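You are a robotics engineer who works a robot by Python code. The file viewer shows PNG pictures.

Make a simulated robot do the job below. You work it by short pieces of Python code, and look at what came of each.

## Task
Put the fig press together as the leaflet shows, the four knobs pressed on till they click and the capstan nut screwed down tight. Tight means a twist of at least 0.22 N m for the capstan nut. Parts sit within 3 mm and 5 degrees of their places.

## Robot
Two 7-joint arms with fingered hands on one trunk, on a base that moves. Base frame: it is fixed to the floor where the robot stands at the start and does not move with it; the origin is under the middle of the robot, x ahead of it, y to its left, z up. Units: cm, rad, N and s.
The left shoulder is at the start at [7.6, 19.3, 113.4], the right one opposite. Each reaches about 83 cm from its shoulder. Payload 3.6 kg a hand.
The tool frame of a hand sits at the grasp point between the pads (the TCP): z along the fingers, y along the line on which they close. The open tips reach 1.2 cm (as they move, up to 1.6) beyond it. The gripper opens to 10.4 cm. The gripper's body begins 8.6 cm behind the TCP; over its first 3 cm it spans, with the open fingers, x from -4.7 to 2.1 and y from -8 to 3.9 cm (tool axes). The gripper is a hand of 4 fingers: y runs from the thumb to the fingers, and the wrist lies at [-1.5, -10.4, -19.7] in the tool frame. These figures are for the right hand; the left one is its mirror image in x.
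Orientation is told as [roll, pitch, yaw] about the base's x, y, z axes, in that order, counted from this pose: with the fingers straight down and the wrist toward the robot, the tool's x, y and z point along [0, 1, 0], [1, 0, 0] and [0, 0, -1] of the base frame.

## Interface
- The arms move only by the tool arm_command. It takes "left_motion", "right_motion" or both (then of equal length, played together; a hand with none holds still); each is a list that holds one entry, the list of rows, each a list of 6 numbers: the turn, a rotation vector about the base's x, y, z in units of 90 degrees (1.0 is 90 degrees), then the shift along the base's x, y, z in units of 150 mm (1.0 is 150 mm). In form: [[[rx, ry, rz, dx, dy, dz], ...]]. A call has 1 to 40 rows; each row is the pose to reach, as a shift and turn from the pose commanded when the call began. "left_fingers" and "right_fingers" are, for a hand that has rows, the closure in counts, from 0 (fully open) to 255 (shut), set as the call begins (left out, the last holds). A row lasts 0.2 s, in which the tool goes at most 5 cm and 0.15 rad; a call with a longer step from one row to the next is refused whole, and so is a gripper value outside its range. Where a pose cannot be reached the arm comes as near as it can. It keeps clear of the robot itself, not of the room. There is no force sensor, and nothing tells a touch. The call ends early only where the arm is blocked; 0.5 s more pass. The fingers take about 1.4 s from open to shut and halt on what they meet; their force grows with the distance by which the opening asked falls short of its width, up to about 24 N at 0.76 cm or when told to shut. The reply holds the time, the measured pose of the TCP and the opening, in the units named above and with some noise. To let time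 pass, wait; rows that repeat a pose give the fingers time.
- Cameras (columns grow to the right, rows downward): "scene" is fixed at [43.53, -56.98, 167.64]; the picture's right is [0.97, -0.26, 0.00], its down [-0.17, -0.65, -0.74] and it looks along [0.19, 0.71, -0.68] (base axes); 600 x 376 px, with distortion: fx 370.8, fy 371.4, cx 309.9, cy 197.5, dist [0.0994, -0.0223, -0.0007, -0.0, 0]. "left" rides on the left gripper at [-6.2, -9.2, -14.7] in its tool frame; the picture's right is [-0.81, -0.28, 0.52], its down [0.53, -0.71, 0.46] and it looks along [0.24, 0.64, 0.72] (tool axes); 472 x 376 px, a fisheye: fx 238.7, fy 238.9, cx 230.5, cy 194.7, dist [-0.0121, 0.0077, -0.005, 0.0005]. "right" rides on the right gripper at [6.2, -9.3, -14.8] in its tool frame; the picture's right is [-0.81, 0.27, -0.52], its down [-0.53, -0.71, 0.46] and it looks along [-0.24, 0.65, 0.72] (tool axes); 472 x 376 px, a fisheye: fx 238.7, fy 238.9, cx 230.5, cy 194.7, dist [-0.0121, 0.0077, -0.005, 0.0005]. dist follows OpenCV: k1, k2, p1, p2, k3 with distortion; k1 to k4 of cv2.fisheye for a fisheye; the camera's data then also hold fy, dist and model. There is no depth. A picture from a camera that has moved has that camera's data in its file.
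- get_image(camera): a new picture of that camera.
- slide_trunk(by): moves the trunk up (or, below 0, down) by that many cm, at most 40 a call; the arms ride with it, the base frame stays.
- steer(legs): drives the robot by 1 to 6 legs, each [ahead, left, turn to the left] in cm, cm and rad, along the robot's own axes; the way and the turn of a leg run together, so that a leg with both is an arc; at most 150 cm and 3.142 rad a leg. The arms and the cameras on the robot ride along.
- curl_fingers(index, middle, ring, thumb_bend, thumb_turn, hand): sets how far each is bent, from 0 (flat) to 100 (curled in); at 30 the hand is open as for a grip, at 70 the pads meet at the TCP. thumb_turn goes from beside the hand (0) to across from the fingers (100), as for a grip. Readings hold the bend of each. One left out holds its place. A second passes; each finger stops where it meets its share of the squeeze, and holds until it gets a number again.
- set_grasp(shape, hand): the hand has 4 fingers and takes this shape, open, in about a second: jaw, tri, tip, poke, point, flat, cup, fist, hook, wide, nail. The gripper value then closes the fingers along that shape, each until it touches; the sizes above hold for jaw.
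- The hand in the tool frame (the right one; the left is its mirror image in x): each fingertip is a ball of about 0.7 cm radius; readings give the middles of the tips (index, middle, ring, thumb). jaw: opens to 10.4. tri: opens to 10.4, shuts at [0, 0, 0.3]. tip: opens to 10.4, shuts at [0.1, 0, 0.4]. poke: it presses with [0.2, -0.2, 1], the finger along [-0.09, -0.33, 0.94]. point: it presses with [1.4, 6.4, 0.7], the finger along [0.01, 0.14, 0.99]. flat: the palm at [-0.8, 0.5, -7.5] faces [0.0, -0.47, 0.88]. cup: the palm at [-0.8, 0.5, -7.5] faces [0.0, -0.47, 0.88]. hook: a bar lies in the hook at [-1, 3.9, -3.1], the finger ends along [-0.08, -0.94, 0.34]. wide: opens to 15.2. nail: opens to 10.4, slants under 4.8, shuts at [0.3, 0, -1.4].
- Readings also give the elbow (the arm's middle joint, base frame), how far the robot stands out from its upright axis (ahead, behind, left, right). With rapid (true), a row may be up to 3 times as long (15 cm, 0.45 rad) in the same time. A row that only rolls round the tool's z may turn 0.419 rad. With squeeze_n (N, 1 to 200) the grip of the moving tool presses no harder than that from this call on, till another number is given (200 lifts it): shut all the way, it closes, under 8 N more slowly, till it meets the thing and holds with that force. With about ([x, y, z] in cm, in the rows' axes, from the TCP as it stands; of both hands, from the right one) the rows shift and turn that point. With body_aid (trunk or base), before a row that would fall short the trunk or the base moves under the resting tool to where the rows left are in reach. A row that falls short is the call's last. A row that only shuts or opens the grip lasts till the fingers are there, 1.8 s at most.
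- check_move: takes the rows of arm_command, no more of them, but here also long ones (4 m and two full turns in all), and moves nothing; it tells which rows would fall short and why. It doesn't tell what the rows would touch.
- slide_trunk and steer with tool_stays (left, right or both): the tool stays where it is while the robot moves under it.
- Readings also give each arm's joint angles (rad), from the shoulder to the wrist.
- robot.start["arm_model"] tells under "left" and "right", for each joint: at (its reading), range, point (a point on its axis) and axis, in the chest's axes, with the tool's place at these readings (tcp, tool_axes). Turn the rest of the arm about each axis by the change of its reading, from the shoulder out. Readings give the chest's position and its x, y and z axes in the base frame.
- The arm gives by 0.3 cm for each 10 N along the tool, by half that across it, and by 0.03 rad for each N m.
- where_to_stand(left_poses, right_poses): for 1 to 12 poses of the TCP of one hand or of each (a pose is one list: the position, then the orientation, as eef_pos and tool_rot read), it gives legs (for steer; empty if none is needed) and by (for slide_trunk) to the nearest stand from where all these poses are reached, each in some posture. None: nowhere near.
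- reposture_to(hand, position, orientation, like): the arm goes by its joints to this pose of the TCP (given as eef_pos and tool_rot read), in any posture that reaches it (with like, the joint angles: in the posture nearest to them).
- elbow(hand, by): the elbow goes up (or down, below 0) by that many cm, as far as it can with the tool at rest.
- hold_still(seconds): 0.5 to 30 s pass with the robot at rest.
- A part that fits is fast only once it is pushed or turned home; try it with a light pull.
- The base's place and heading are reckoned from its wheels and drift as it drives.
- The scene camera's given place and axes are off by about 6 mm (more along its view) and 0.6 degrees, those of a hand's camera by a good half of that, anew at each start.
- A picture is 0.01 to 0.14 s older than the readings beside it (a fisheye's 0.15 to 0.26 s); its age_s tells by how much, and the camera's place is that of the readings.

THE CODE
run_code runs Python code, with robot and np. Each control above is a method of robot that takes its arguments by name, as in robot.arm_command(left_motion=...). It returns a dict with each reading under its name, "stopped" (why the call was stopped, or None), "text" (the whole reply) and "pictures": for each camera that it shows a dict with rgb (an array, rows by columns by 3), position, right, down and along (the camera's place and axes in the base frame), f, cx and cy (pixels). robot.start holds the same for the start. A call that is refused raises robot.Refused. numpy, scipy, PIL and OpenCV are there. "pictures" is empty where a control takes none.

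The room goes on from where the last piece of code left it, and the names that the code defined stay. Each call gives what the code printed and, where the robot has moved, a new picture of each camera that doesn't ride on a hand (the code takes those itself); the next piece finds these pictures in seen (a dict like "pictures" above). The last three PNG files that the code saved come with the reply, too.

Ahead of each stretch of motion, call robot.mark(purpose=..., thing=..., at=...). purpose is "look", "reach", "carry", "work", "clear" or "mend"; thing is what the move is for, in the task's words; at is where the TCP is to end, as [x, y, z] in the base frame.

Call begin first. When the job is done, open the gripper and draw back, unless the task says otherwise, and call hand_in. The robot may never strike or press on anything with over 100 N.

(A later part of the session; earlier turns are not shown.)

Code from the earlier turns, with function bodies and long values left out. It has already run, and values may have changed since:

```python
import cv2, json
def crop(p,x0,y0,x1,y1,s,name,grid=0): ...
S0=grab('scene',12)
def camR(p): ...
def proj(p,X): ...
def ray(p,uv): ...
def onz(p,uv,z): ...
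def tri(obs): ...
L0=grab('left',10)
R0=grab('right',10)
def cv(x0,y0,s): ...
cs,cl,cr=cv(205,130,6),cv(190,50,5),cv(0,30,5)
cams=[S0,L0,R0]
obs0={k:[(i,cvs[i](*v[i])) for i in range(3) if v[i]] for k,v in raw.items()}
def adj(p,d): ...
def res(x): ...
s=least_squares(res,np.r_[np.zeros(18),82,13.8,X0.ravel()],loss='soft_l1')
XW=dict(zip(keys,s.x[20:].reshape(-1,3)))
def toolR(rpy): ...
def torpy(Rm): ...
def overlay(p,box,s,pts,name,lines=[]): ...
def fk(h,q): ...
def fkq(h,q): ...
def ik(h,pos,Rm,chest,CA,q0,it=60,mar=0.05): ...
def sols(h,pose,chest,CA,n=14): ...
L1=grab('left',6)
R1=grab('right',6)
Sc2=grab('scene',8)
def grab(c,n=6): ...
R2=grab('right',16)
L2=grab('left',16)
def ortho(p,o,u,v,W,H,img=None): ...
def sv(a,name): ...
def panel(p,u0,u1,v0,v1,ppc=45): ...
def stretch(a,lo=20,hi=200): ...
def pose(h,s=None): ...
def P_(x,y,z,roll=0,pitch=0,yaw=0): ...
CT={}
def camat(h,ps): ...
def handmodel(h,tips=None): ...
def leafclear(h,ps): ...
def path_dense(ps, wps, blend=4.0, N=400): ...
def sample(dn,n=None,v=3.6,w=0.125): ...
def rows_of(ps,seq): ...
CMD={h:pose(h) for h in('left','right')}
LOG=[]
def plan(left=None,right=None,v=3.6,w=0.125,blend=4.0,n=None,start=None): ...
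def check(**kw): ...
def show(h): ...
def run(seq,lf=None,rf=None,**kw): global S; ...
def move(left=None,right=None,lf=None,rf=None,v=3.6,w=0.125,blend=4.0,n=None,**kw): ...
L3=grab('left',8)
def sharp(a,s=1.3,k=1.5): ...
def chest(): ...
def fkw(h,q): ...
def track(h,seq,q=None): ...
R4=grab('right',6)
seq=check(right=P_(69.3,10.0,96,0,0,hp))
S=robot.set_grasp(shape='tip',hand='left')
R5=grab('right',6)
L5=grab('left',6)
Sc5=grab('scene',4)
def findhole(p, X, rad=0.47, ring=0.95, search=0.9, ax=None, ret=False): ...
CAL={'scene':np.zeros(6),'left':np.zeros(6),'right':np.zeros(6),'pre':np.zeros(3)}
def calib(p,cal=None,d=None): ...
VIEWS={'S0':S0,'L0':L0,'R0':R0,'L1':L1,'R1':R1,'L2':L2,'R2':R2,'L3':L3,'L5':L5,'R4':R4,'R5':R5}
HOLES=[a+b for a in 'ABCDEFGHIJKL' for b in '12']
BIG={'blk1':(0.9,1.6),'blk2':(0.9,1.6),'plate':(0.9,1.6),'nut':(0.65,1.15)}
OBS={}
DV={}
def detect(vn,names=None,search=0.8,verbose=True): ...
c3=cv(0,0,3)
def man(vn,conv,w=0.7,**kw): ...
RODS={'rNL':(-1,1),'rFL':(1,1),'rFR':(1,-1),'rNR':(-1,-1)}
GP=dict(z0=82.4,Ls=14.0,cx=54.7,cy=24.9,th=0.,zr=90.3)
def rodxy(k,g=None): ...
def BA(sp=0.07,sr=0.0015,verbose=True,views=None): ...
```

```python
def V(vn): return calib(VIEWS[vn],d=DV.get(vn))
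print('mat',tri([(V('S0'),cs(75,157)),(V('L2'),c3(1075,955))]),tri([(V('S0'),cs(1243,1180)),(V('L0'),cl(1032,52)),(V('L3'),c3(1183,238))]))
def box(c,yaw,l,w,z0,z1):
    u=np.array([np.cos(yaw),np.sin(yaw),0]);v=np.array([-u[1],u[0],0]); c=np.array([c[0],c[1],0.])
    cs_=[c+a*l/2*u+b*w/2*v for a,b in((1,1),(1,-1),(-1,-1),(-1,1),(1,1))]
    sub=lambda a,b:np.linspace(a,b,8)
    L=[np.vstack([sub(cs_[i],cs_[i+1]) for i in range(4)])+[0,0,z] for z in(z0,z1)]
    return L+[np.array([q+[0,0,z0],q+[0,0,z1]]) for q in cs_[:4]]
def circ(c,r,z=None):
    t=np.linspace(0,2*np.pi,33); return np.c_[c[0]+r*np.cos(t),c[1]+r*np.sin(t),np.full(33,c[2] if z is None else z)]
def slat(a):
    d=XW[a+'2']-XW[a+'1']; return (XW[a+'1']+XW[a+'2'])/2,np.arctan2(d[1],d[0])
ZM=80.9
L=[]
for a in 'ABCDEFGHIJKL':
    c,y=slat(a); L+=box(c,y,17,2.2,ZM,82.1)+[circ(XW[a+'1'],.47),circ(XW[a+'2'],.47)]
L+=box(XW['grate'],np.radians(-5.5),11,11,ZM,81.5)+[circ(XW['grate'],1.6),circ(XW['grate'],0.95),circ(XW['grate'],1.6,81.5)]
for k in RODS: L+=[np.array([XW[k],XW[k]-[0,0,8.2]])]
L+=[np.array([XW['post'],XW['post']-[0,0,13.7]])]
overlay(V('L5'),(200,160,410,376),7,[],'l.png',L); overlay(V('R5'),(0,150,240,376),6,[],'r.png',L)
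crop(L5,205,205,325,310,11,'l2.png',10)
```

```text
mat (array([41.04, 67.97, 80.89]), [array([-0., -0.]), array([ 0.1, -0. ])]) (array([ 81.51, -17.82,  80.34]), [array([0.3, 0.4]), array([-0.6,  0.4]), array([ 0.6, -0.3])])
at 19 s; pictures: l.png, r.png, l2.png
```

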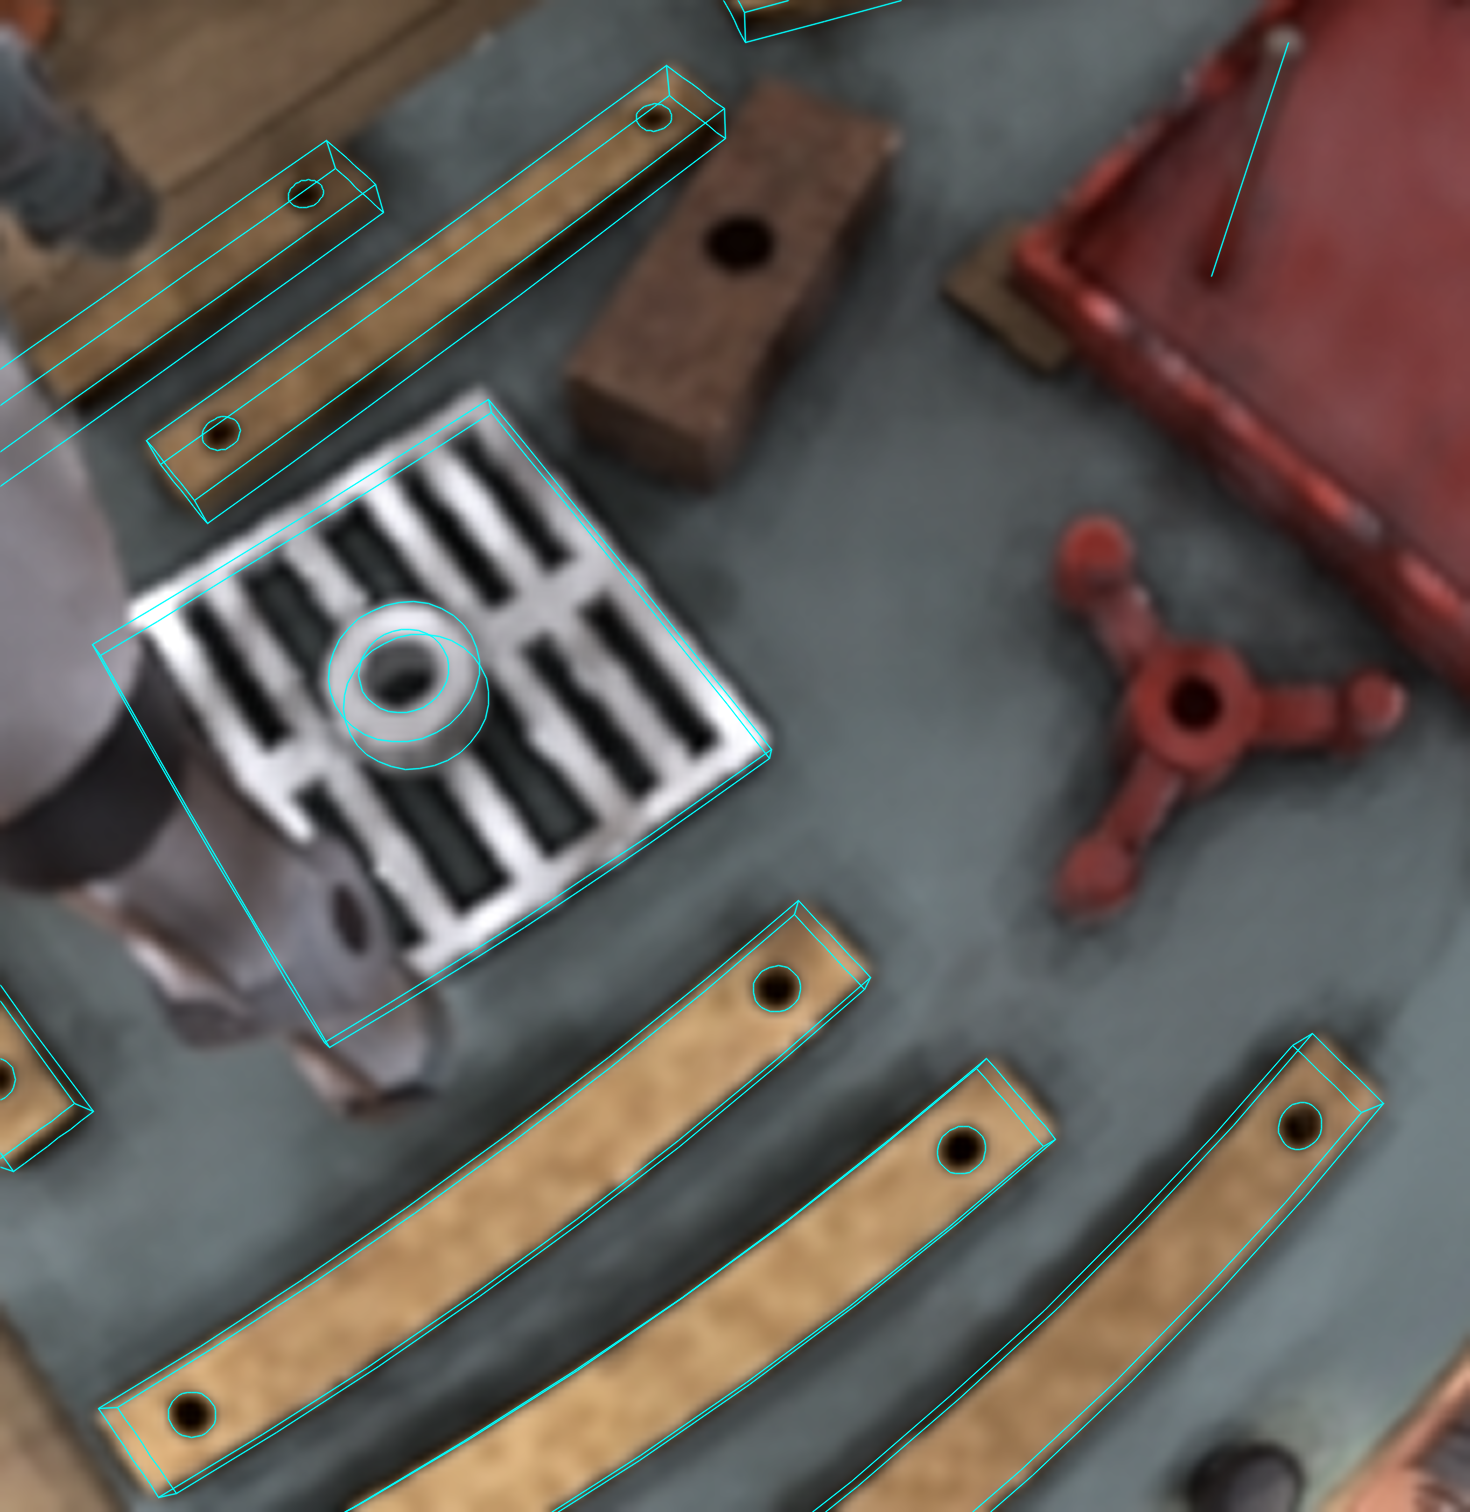

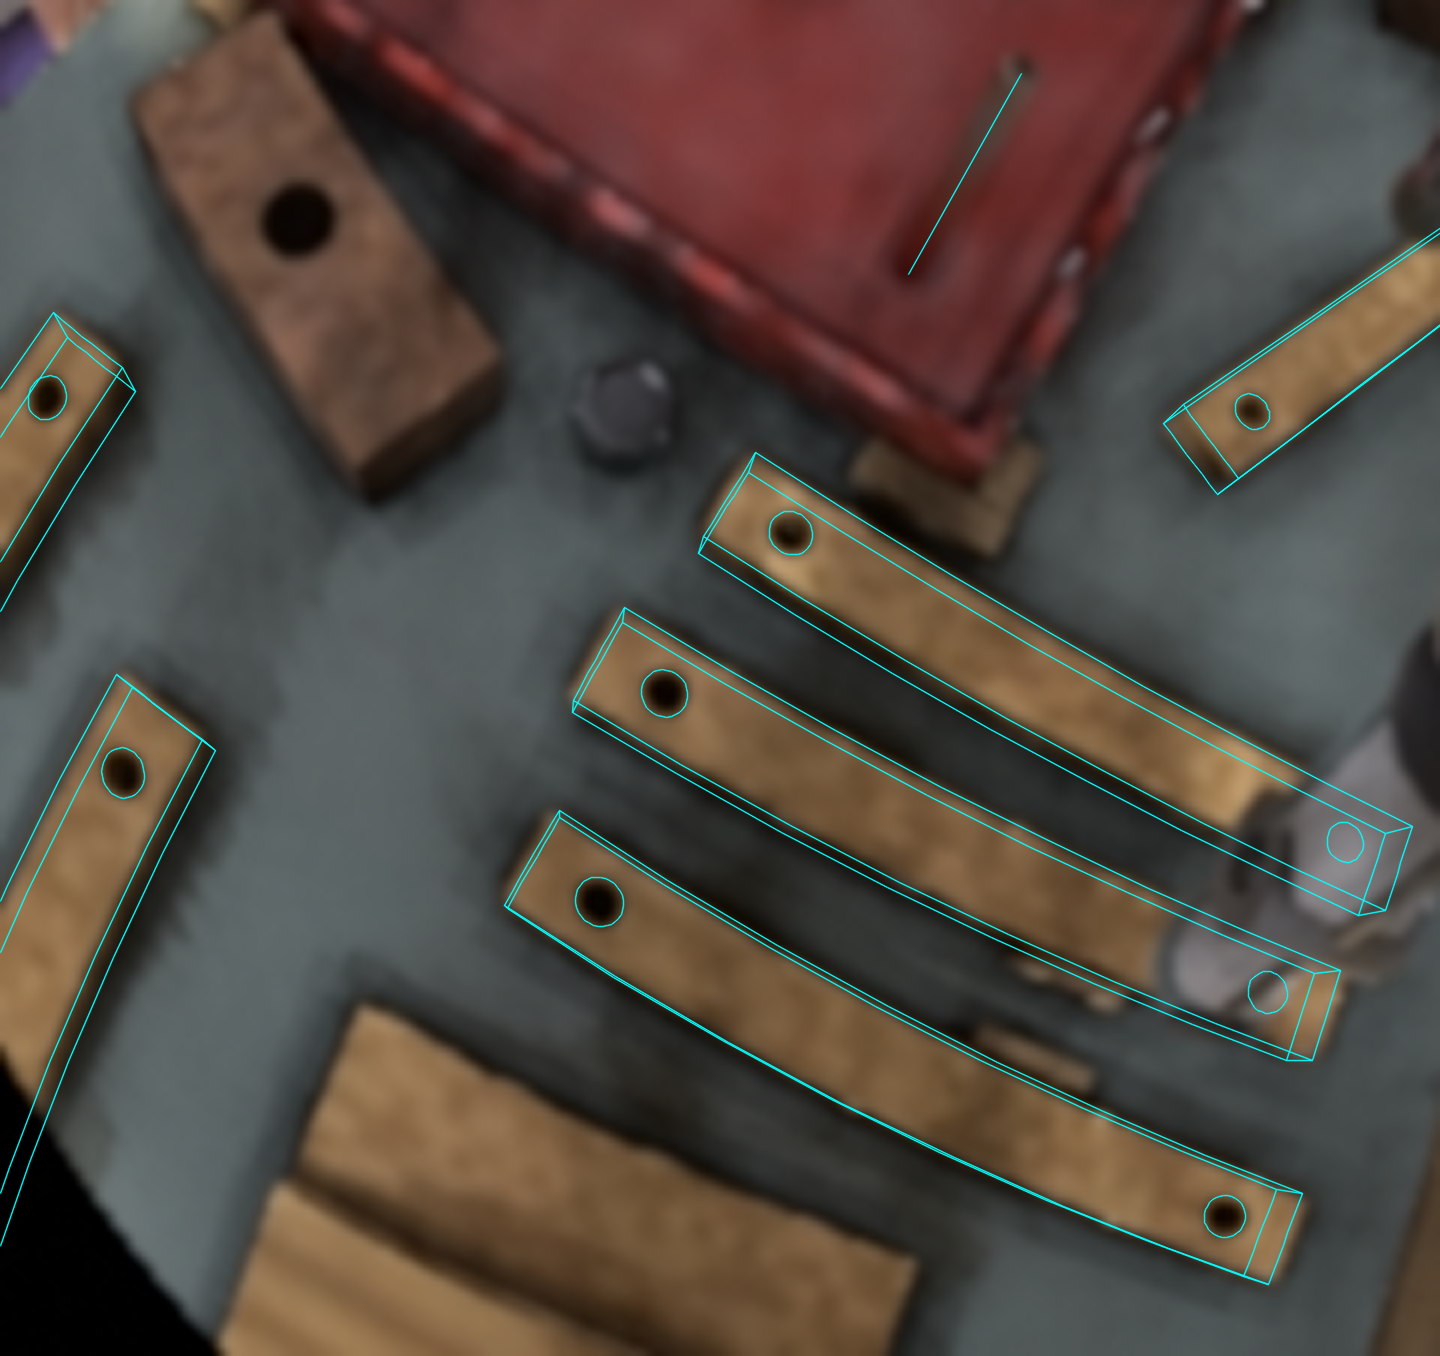

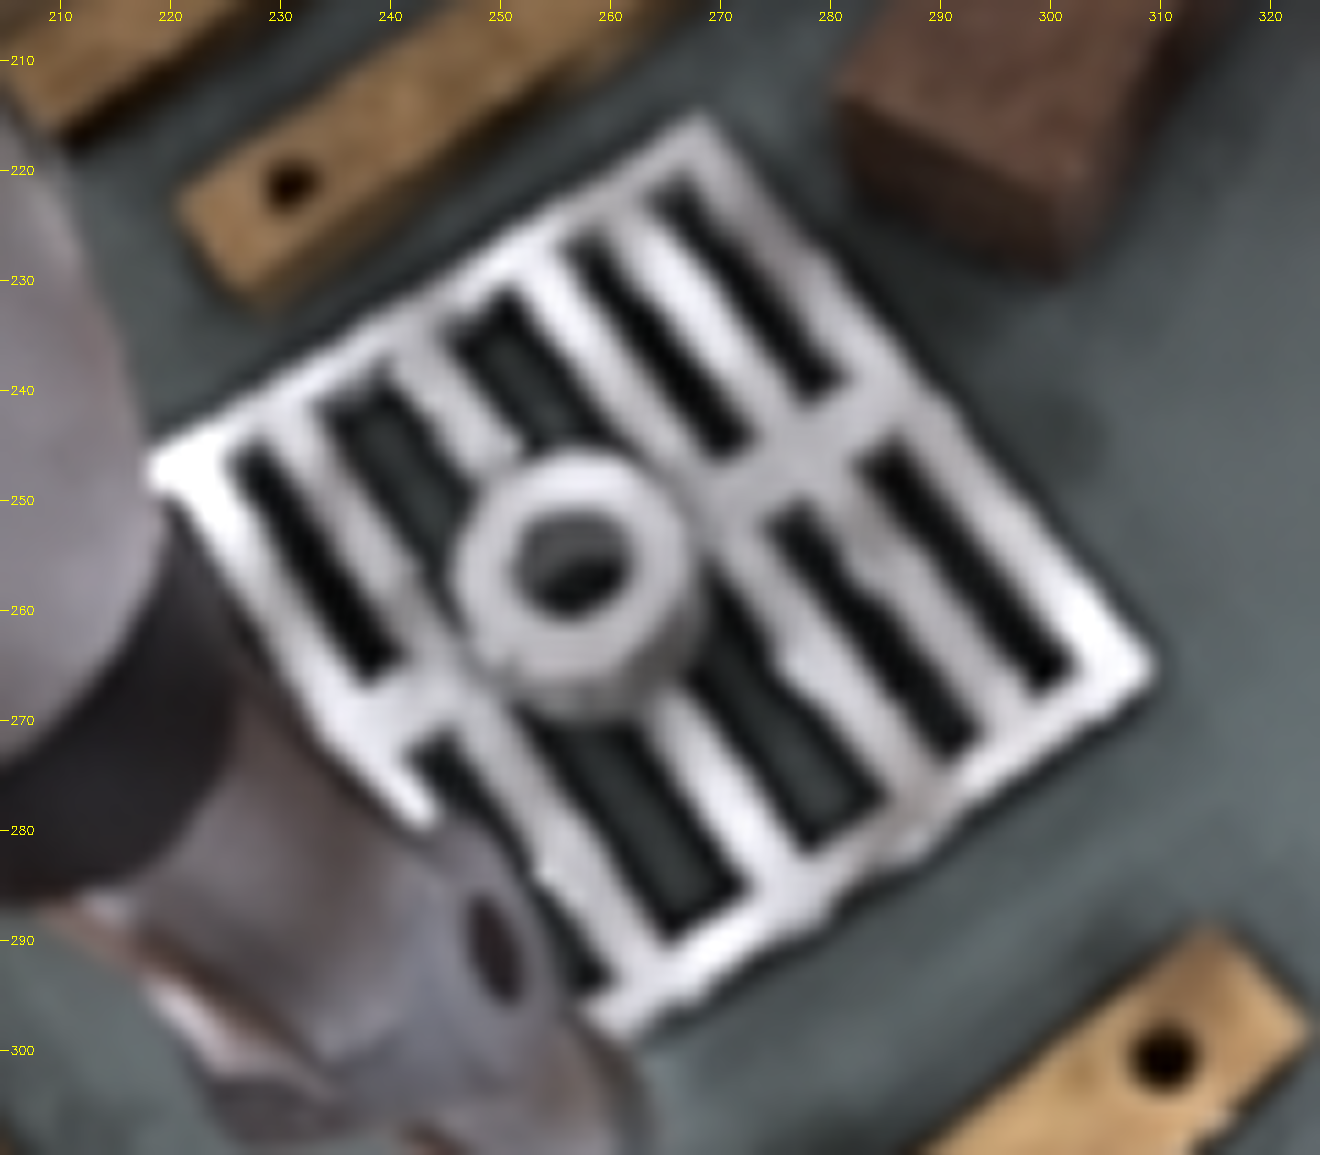

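```python
ZF=81.9
def segdist(X,a,b):
    d=b-a; t=np.clip((X-a)@d/(d@d),0,1); return np.linalg.norm(X-a-t[:,None]*d,axis=1)
def clear(h,ps,tips=None):
    sp=handmodel(h,tips); X=ps[0]+sp[:,:3]@ps[1].T; o={}
    for k in list(RODS)+['post']:
        a=XW[k]; o[k]=round(float((segdist(X,a,np.array([a[0],a[1],ZF]))-sp[:,3]-(0.75 if k=='post' else 0.35)).min()),1)
    return o
tipsG=[[0,2.3,0.75],[0.89,-0.27,-4.61],[2.58,-0.63,-5.3],[0,-2.3,0.7]]
def pinchpose(pt,rpy,off=(0,0,0.75)):
    Rm=toolR(rpy); return (np.array(pt,float)-Rm@np.array(off),Rm)
for yaw in(-80,-65,-50,-35,-20,0,15):
    ps=pinchpose([54.61,25.1,ZF+1.65],[-np.radians(28),0,np.radians(yaw)])
    ps2=(ps[0]+[0,0,13.5],ps[1])
    print(yaw,clear('left',ps,tipsG),[(lambda o:(round(float(o[0][0]),2)) if o else None)(sols('left',np.r_[p[0],torpy(p[1])],*chest())) for p in(ps,ps2)])
ce=onz(V('L5'),[cv(205,205,11)(*a) for a in((700,112),(1157,662),(620,1040),(150,462))],81.5); print(ce)
print(np.degrees(np.arctan2(*(ce[0]-ce[1])[[1,0]])),np.degrees(np.arctan2(*(ce[2]-ce[1])[[1,0]]))-90,np.degrees(np.arctan2(*(ce[3]-ce[0])[[1,0]]))-90)
```

```text
-80 {'rNL': 7.0, 'rFL': 1.4, 'rFR': 3.6, 'rNR': 7.6, 'post': 0.8} [0.52, 0.82]
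-65 {'rNL': 6.7, 'rFL': 0.8, 'rFR': 4.3, 'rNR': 8.2, 'post': 0.8} [0.6, 0.05]
-50 {'rNL': 6.4, 'rFL': 0.6, 'rFR': 4.8, 'rNR': 8.8, 'post': 0.8} [0.75, 0.51]
-35 {'rNL': 5.6, 'rFL': 0.7, 'rFR': 5.6, 'rNR': 8.7, 'post': 0.8} [0.6, 0.35]
-20 {'rNL': 3.8, 'rFL': 0.7, 'rFR': 6.4, 'rNR': 8.1, 'post': 0.8} [0.48, 0.22]
0 {'rNL': 2.1, 'rFL': 2.5, 'rFR': 7.3, 'rNR': 7.3, 'post': 0.7} [0.38, 0.1]
15 {'rNL': 1.0, 'rFL': 4.0, 'rFR': 7.8, 'rNR': 6.9, 'post': 0.7} [0.35, 0.07]
[[72.37 47.04 81.5 ]
 [61.2  48.01 81.5 ]
 [61.84 56.63 81.5 ]
 [73.18 56.87 81.5 ]]
-4.924209878359811 -4.194519648184951 -4.729452004750399
at 19 s; pictures: none, as the robot has not moved
```

```python
gy=np.radians(-4.7); hy=np.radians(-10); phi=-np.radians(28)
hub=np.array([*XW['grate'][:2],82.55])
g0=pinchpose(hub,[phi,0,hy]); up=lambda ps,dz:(ps[0]+[0,0,dz],ps[1])
top=pinchpose([54.61,25.1,98.5],[phi,0,hy-gy]); bot=pinchpose([54.61,25.1,83.5],[phi,0,hy-gy])
check(left=[up(g0,6),g0,up(g0,17),top,bot],blend=1)
robot.mark(purpose="reach",thing="drain grate",at=g0[0].tolist())
move(left=[up(g0,8),up(g0,2.6)],lf=135)
print(S['left_fingertips'],S['left_bend'])
def snap(h,name=None,n=4,det=True):
    p=grab(h,n); vn=name or f"{h[0].upper()}{len(VIEWS)}_"; VIEWS[vn]=p; p['S']={k:v for k,v in S.items() if k!='pictures'}; p['cmd']=CMD.get(h)
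    return vn
vn=snap('left'); detect(vn,search=0.5); BA(verbose=False); print(DV[vn])
def tipsW(h,s=None,ps=None):
    s=s or S; t,Rm=ps or pose(h,s); return t+np.array(s[h+'_fingertips'])@Rm.T
print(tipsW('left'))
overlay(V(vn),(100,80,400,376),4,[(x,'') for x in tipsW('left')],'l.png',[circ(XW['grate'],1.6),circ(XW['grate'],0.9)]+box(XW['grate'],gy,11.1,11.1,ZM,81.5))
```

```text
left 24 every row is in reach
left fingertips at the last pose, as now bent (base frame): [[60.4, 24.8, 83.9], [54.6, 28.5, 87.8], [54.4, 30.3, 87.7], [48.8, 26.0, 84.0]]
left pos [67.23 53.55 85.67] rpy [-28.   -0.2 -10. ] err [ 0.16  0.06 -0.14] [-0.06 -0.22 -0.03] w 4.79 elbow [ 29.7   65.73 102.03] q [ 0.63  0.73 -0.17  1.49  1.28 -1.05 -0.06]
[[0.02, 3.08, 0.36], [0.92, -0.42, -4.72], [2.49, -0.7, -5.42], [0.02, -3.15, 0.33]] [51.0, 93.0, 95.0, 52.0, 100.0]
L11_ 8 C2(1.5,-1.8) D1(3.4,-0.5) E2(-1.1,1.0) F2(0.5,0.7) G1(0.3,0.5) G2(-0.8,0.1) blk1(0.6,0.5) nut(-0.3,-0.9)
[-0.04  0.12  0.13  0.   -0.   -0.  ]
[[70.24 52.86 85.36]
 [67.33 56.61 89.4 ]
 [67.35 58.35 89.28]
 [64.11 53.96 85.36]]
at 21 s; pictures: scene, l.png
```

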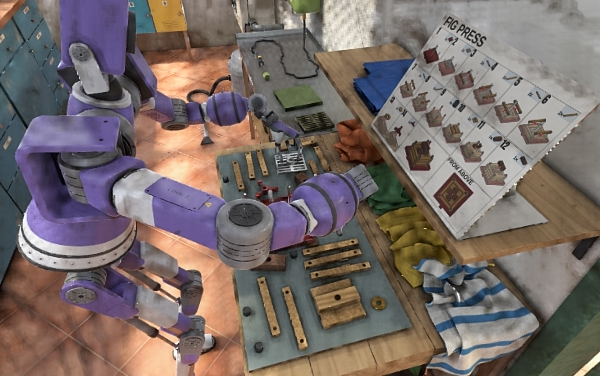

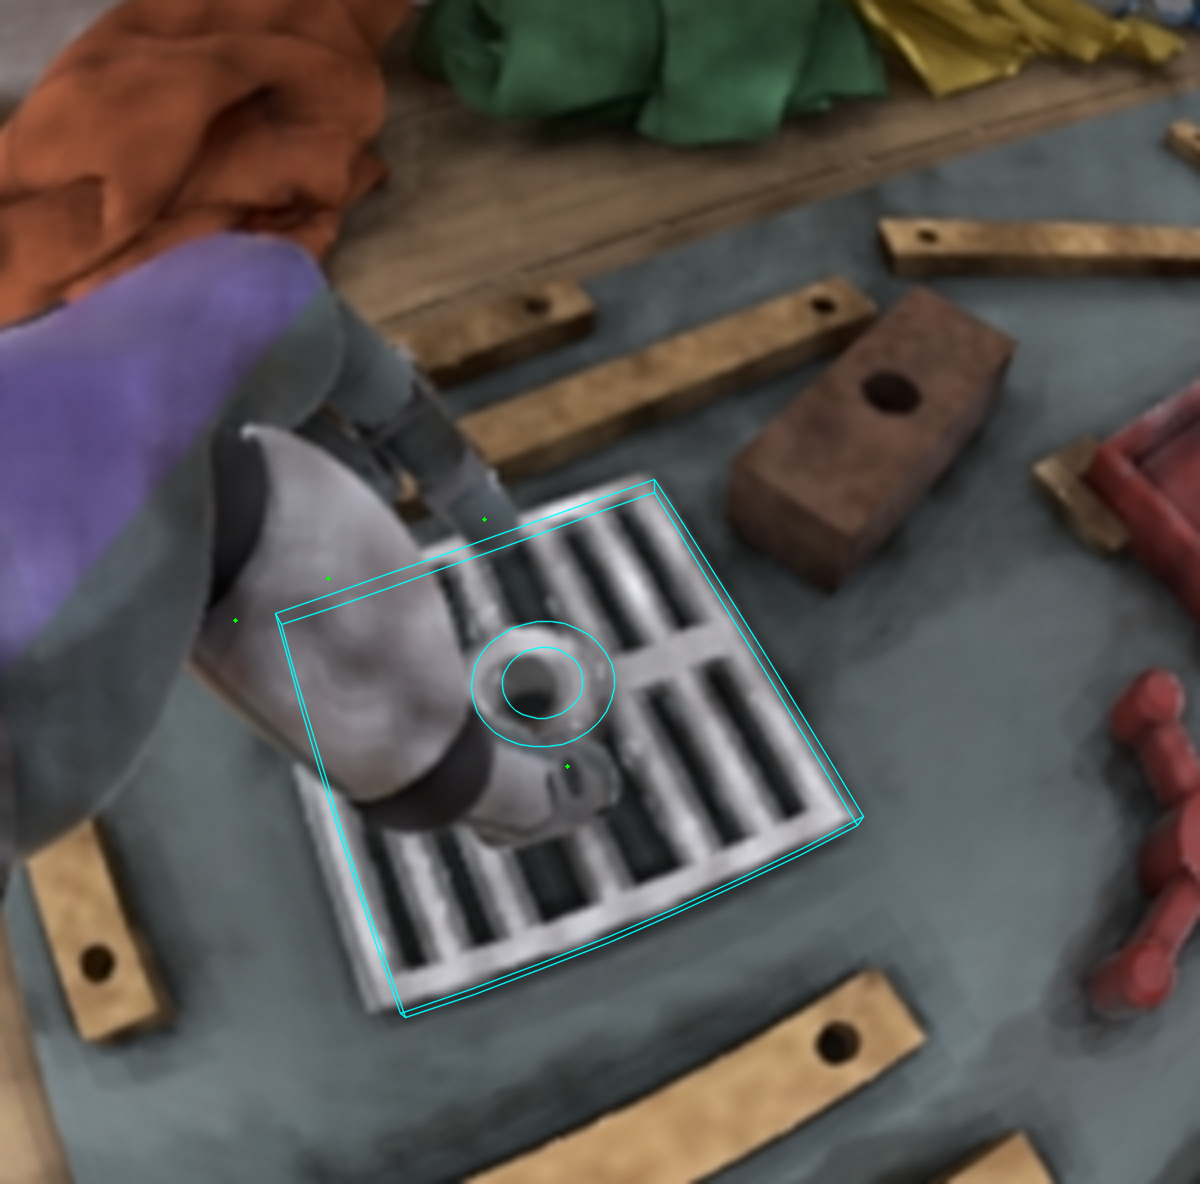

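```python
c4=cv(100,80,4)
for v_ in('L3','L5'): OBS[v_].pop('gr2')
r_=findhole(V(vn),XW['grate'],0.85,1.5,0.6); print(r_, c4(535,683))
man(vn,c4,0.7,grate=(534,684)); man(vn,c4,1.0,gr3=(645,476),gr4=(860,820),gr1=(370,1008))
BA(verbose=False); print(XW['grate'],XW['gr1'],XW['gr3'],XW['gr4'],(XW['gr1']+XW['gr3'])/2,DV[vn],GP['z0'])
def estpose(vn):
    # hand pose from the fitted camera pose
    p=VIEWS[vn]; h=p['cam']; d=DV.get(vn,np.zeros(6)); pos=p['position']+d[:3]; Rc=camR(p)@cv2.Rodrigues(np.array(d[3:]))[0].T
    Rm=Rc.T@CT[h][1]; return pos-Rm@CT[h][0],Rm
# nominal camera mount, averaged over the pictures
for h,sg in(('left',-1),('right',1)):
    pr=[(L2,None),(L5,None)] 
T_=[pose('left')[1].T@(VIEWS[vn]['position']-pose('left')[0])]
print(T_,CT['left'][0])
CT['left']=(np.array([-6.2,-9.25,-14.7]),CT['left'][1]); CT['right']=(np.array([6.2,-9.3,-14.8]),CT['right'][1])
print(estpose(vn)[0],pose('left')[0],CMD['left'][0],fkw('left',S['left_joint angles'])[0][0])
```

```text
(array([231.88, 252.23]), 0.667975902557373, 55.4295768737793, array([66.98, 53.52, 83.23])) [233.38 250.38]
[67.08 53.23 83.13] [62.37 59.71 81.29] [72.15 47.15 81.64] [61.11 48.14 81.53] [67.26 53.43 81.46] [-0.04  0.11  0.13  0.   -0.   -0.  ] 82.10165470428878
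[array([ -6.35,  -9.19, -14.55])] [ -6.24  -9.22 -14.62]
[67.19 53.43 85.73] [67.23 53.55 85.67] [67.07 53.49 85.81] [67.15 53.58 85.77]
at 21 s; pictures: none, as the robot has not moved
```

```python
g0=pinchpose([67.03,53.33,82.5],[phi,0,hy],off=(0,0,0.35))
move(left=g0,v=1.6)
print(tipsW('left'))
def grip(h,c,n=1,**kw):
    seq={h:[CMD[h]]*n}; return run(seq,**{h[0]+'f':c},**kw)
grip('left',255,squeeze_n=16)
print(S['left_fingertips'],S['left_bend'],S['time_s'])
vn=snap('left'); detect(vn,search=0.5)
overlay(V(vn),(100,80,400,376),4,[(x,'') for x in tipsW('left')],'l.png',[circ(XW['grate'],1.6),circ(XW['grate'],0.9)]+box([67.15,53.35],gy,11.2,11.2,ZM,81.5))
```

```text
left pos [67.12 53.71 83.21] rpy [-27.9  -0.2 -10. ] err [0.06 0.22 0.4 ] [ 0.07 -0.19  0.03] w 4.86 elbow [ 29.75  65.15 101.22] q [ 0.63  0.7  -0.18  1.41  1.28 -1.01 -0.13]
[[70.13 53.03 82.89]
 [67.22 56.76 86.95]
 [67.24 58.5  86.83]
 [63.94 54.   83.02]]
left pos [67.28 53.61 82.93] rpy [-27.8  -0.5  -9.8] err [0.22 0.12 0.12] [ 0.07 -0.48  0.2 ] w 0.77 elbow [ 29.87  64.98 101.19] q [ 0.63  0.7  -0.18  1.41  1.28 -1.   -0.13]
[[-0.06, 0.78, 0.41], [0.92, -0.42, -4.72], [2.49, -0.7, -5.42], [-0.04, -1.56, 0.39]] [68.0, 93.0, 95.0, 64.0, 100.0] 23.1
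L12_ 7 C2(-1.0,1.5) D1(-0.6,1.1) E2(-0.6,0.8) F2(-0.5,0.7) G1(0.3,0.4) blk1(-0.6,1.0) nut(-0.5,1.7)
at 23 s; pictures: scene, l.png
```

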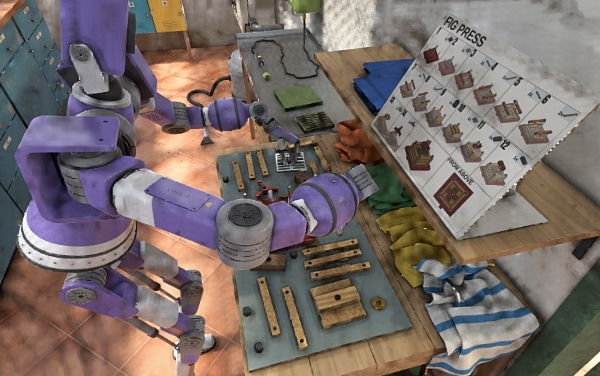

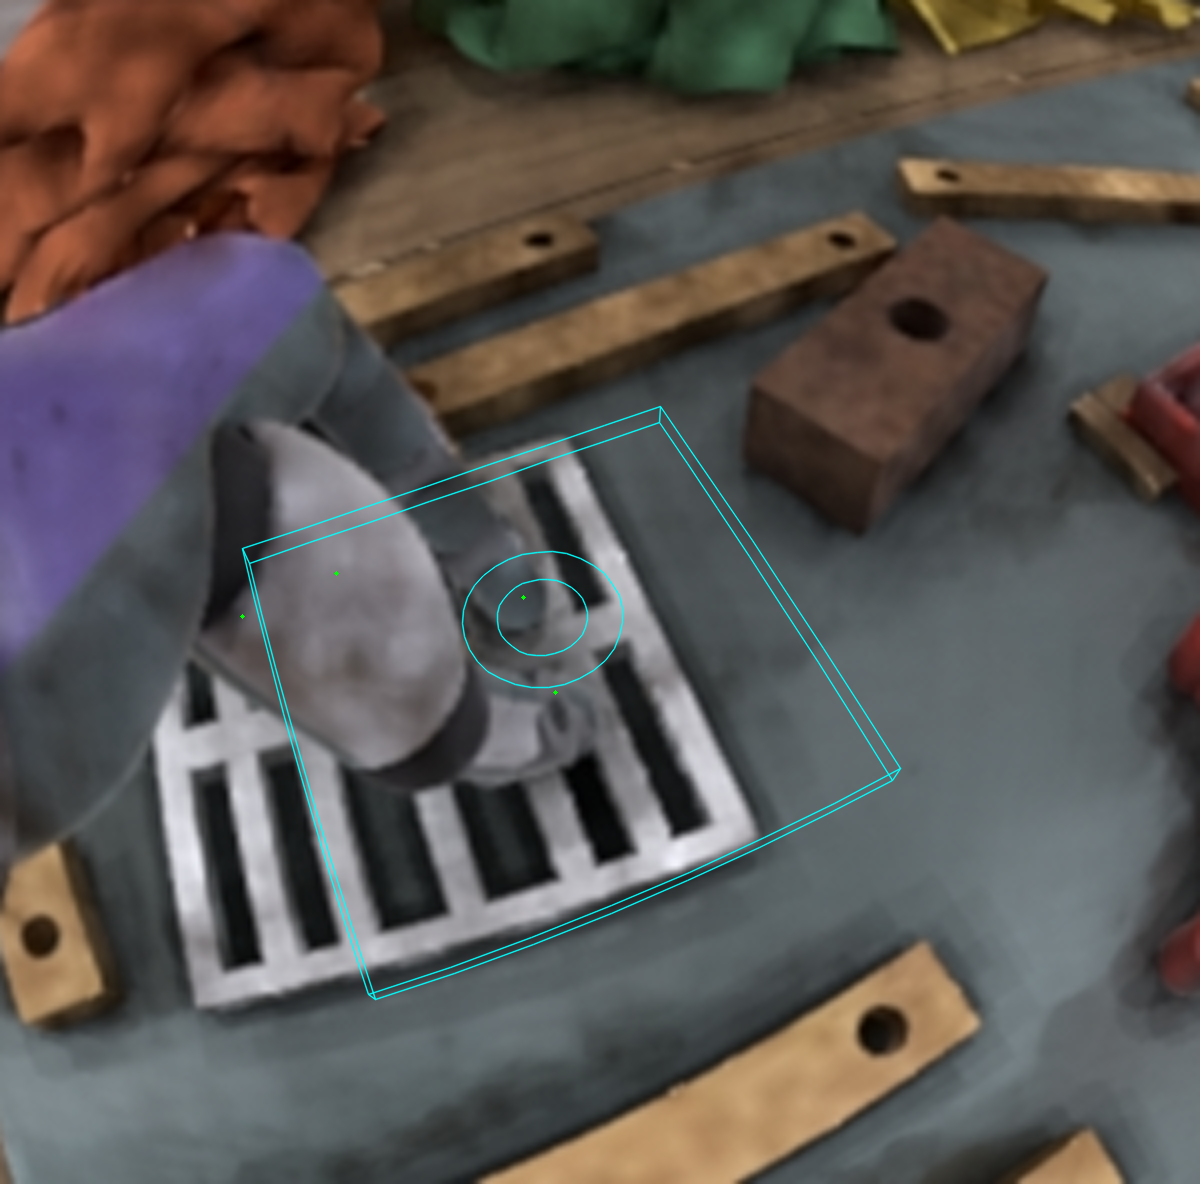

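```python
vr=snap('right'); Sc=grab('scene',6); Sc['cam']='scene'
BA(verbose=False); print(DV[vn],tipsW('left',ps=estpose(vn)))
crop(VIEWS[vn],160,170,290,300,10,'l.png',10)
tp=[(x,'') for x in tipsW('left')]
overlay(V('R5')|{'rgb':VIEWS[vr]['rgb']},(200,50,290,140),12,tp,'r.png')
overlay(calib(Sc),(255,110,335,190),14,tp,'s.png')
ce=onz(V(vn),[c4(*a) for a in((570,437),(760,838),(197,1005))],81.5); print(ce,(ce[0]+ce[2])/2,np.degrees(np.arctan2(*(ce[0]-ce[1])[[1,0]])),np.degrees(np.arctan2(*(ce[2]-ce[1])[[1,0]]))-90)
```

```text
[ 0.04 -0.06  0.02 -0.   -0.    0.  ] [[68.08 53.21 82.57]
 [67.43 56.65 86.63]
 [67.45 58.38 86.51]
 [65.78 53.64 82.56]]
[[72.5  49.77 81.5 ]
 [61.44 51.4  81.5 ]
 [63.07 62.54 81.5 ]] [67.78 56.15 81.5 ] -8.37822807031109 -8.324550328106213
at 23 s; pictures: l.png, r.png, s.png
```

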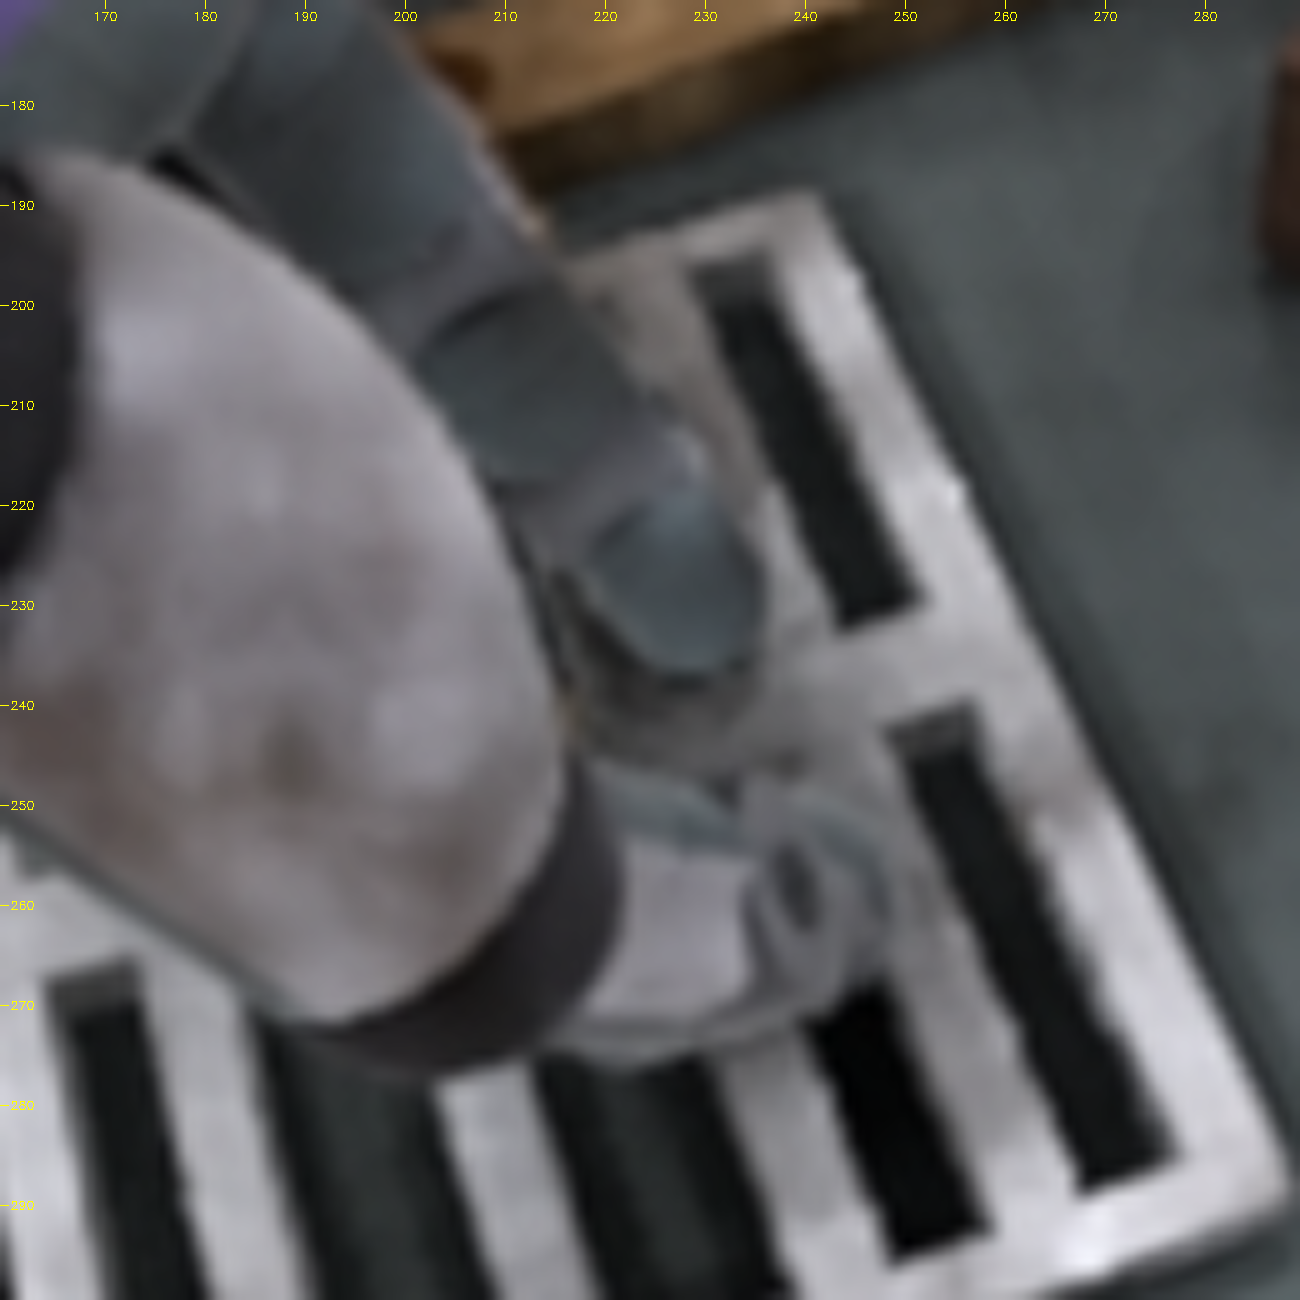

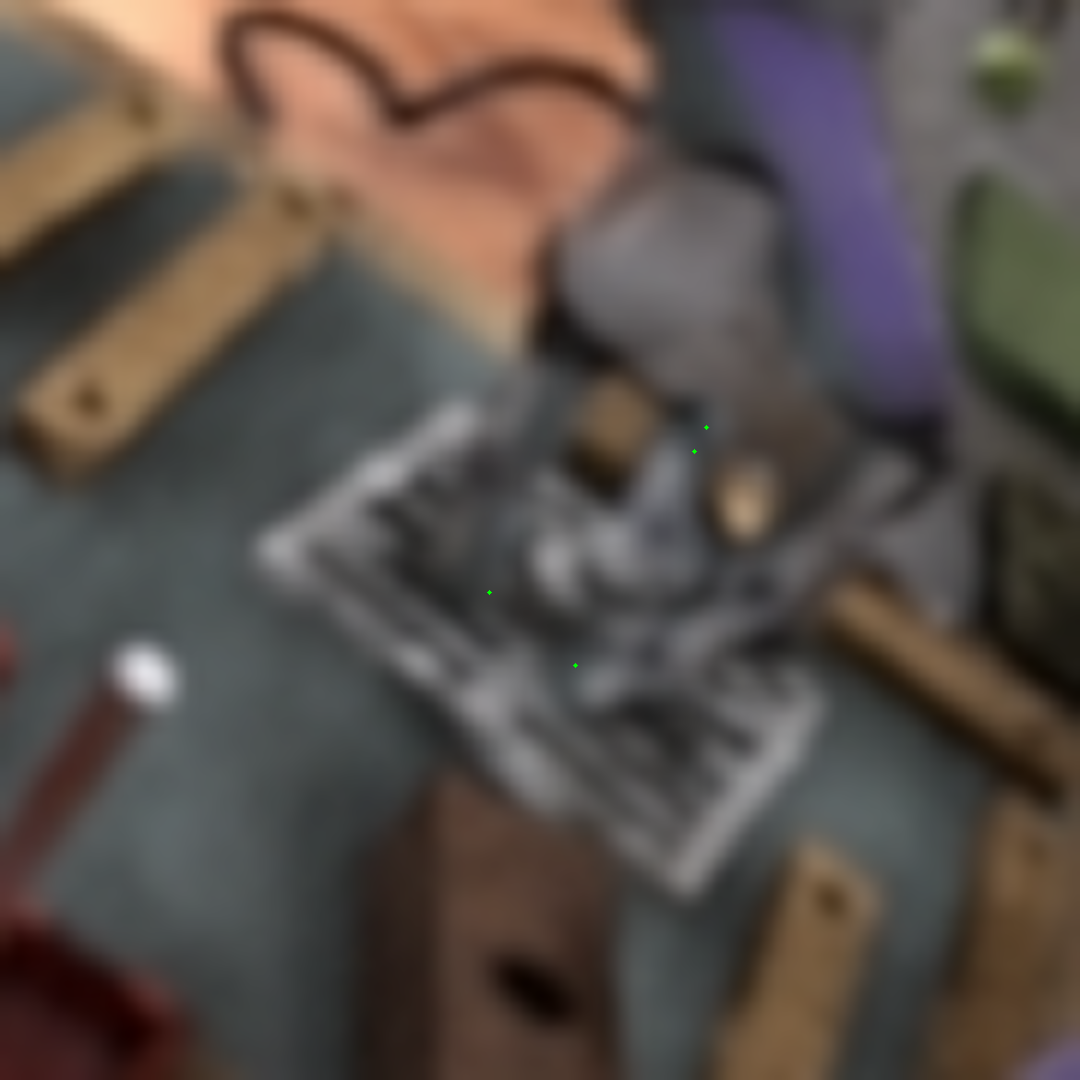

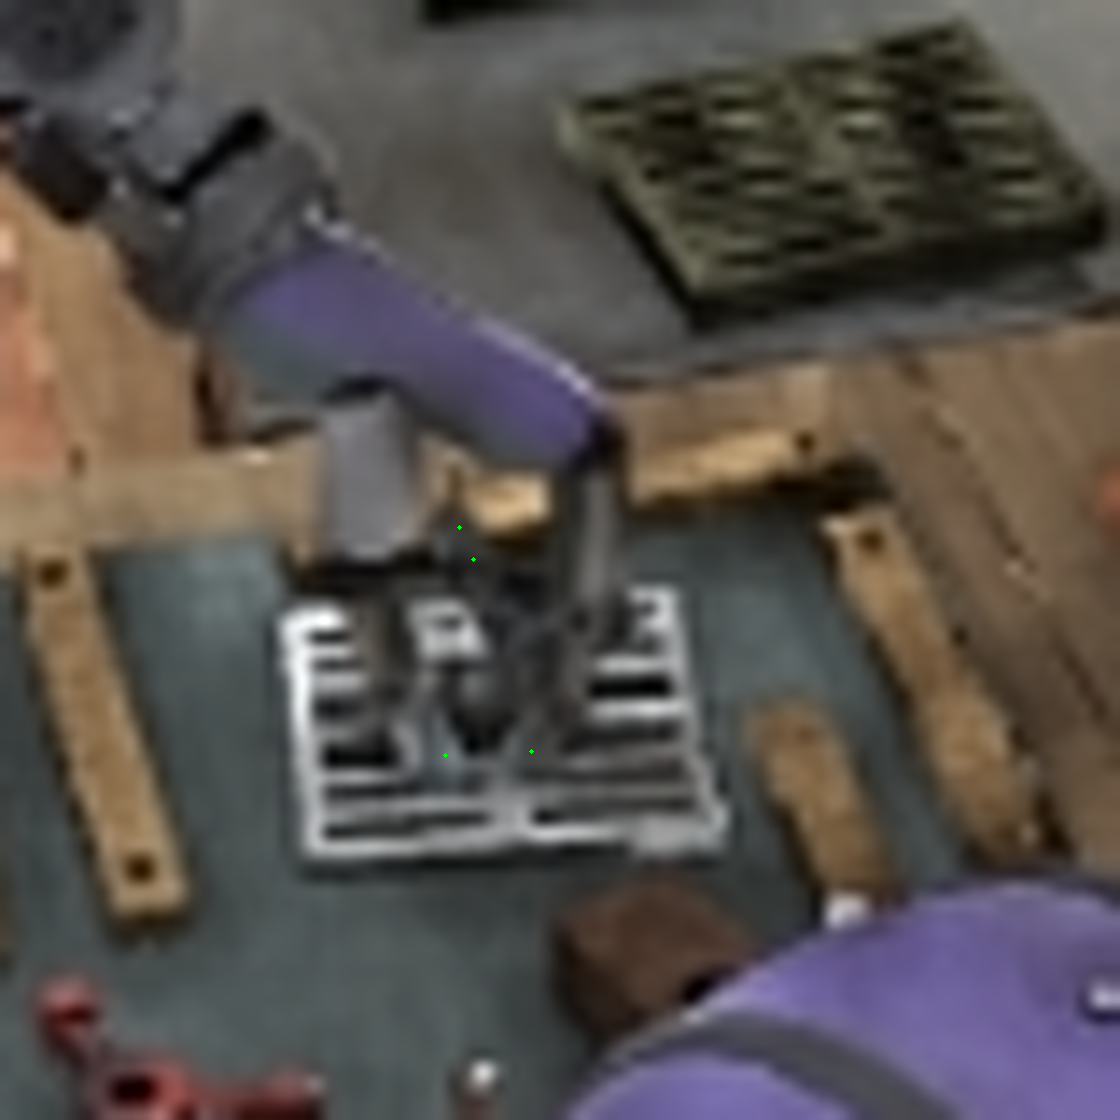

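```python
for c_,s_ in LOG[-3:]: print(c_['left'][0],fkw('left',s_['left_joint angles'])[0][0],s_['left_eef_pos'],s_['left_joint angles'],s_['chest position'])
for k in('grate','gr1','gr2','gr3','gr4'): XW[k+'_old']=XW[k]
hy=np.radians(-12); phi=-np.radians(21); gy=np.radians(-8.35)
g0=pinchpose([67.78,56.15,82.6],[phi,0,hy],off=(0,0,0.37))
robot.mark(purpose="mend",thing="drain grate",at=g0[0].tolist())
move(left=[up(CMD['left'],2.5),up(g0,3.8)],lf=120,v=2.5)
S=robot.set_grasp(shape='tri',hand='left')
vn=snap('left'); detect(vn,search=0.5); BA(verbose=False)
print(S['left_fingertips'],S['left_width'])
overlay(V(vn),(100,80,400,376),4,[(x,'') for x in tipsW('left')],'l.png',[circ([67.78,56.15,83.1],1.6),circ([67.78,56.15,83.1],0.9)]+box([67.78,56.15],gy,11.2,11.2,ZM,81.5))
```

```text
[67.07 53.49 85.81] [67.03 53.52 85.86] [67.23, 53.55, 85.67] [0.634, 0.733, -0.171, 1.489, 1.276, -1.051, -0.056] [18.8, 26.21, 124.61]
[67.06 53.49 82.81] [67.11 53.66 83.12] [67.12, 53.71, 83.21] [0.632, 0.698, -0.183, 1.41, 1.281, -1.014, -0.129] [18.68, 26.2, 124.65]
[67.06 53.49 82.81] [67.15 53.63 83.01] [67.28, 53.61, 82.93] [0.628, 0.696, -0.182, 1.41, 1.281, -1.005, -0.134] [18.68, 26.14, 124.7]
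left pos [67.78 56.43 86.67] rpy [-20.8  -0.1 -11.8] err [-0.03  0.15 -0.08] [ 0.17 -0.15  0.2 ] w 5.42 elbow [ 30.22  66.88 103.28] q [ 0.68  0.78 -0.19  1.49  1.22 -1.08 -0.09]
L14_ 9 B2(-0.7,-0.6) C2(-1.1,0.0) D1(-1.0,-0.1) E2(-1.0,-0.6) F1(-1.6,-0.2) G1(-0.6,-0.4) G2(-1.1,-0.6) blk1(-1.1,0.2) nut(-1.1,-0.1)
[[-0.92, 5.76, 0.29], [0.89, 5.35, 0.38], [2.49, -0.7, -5.42], [0.0, -5.96, 0.19]] 9.43
at 25 s; pictures: scene, l.png
```

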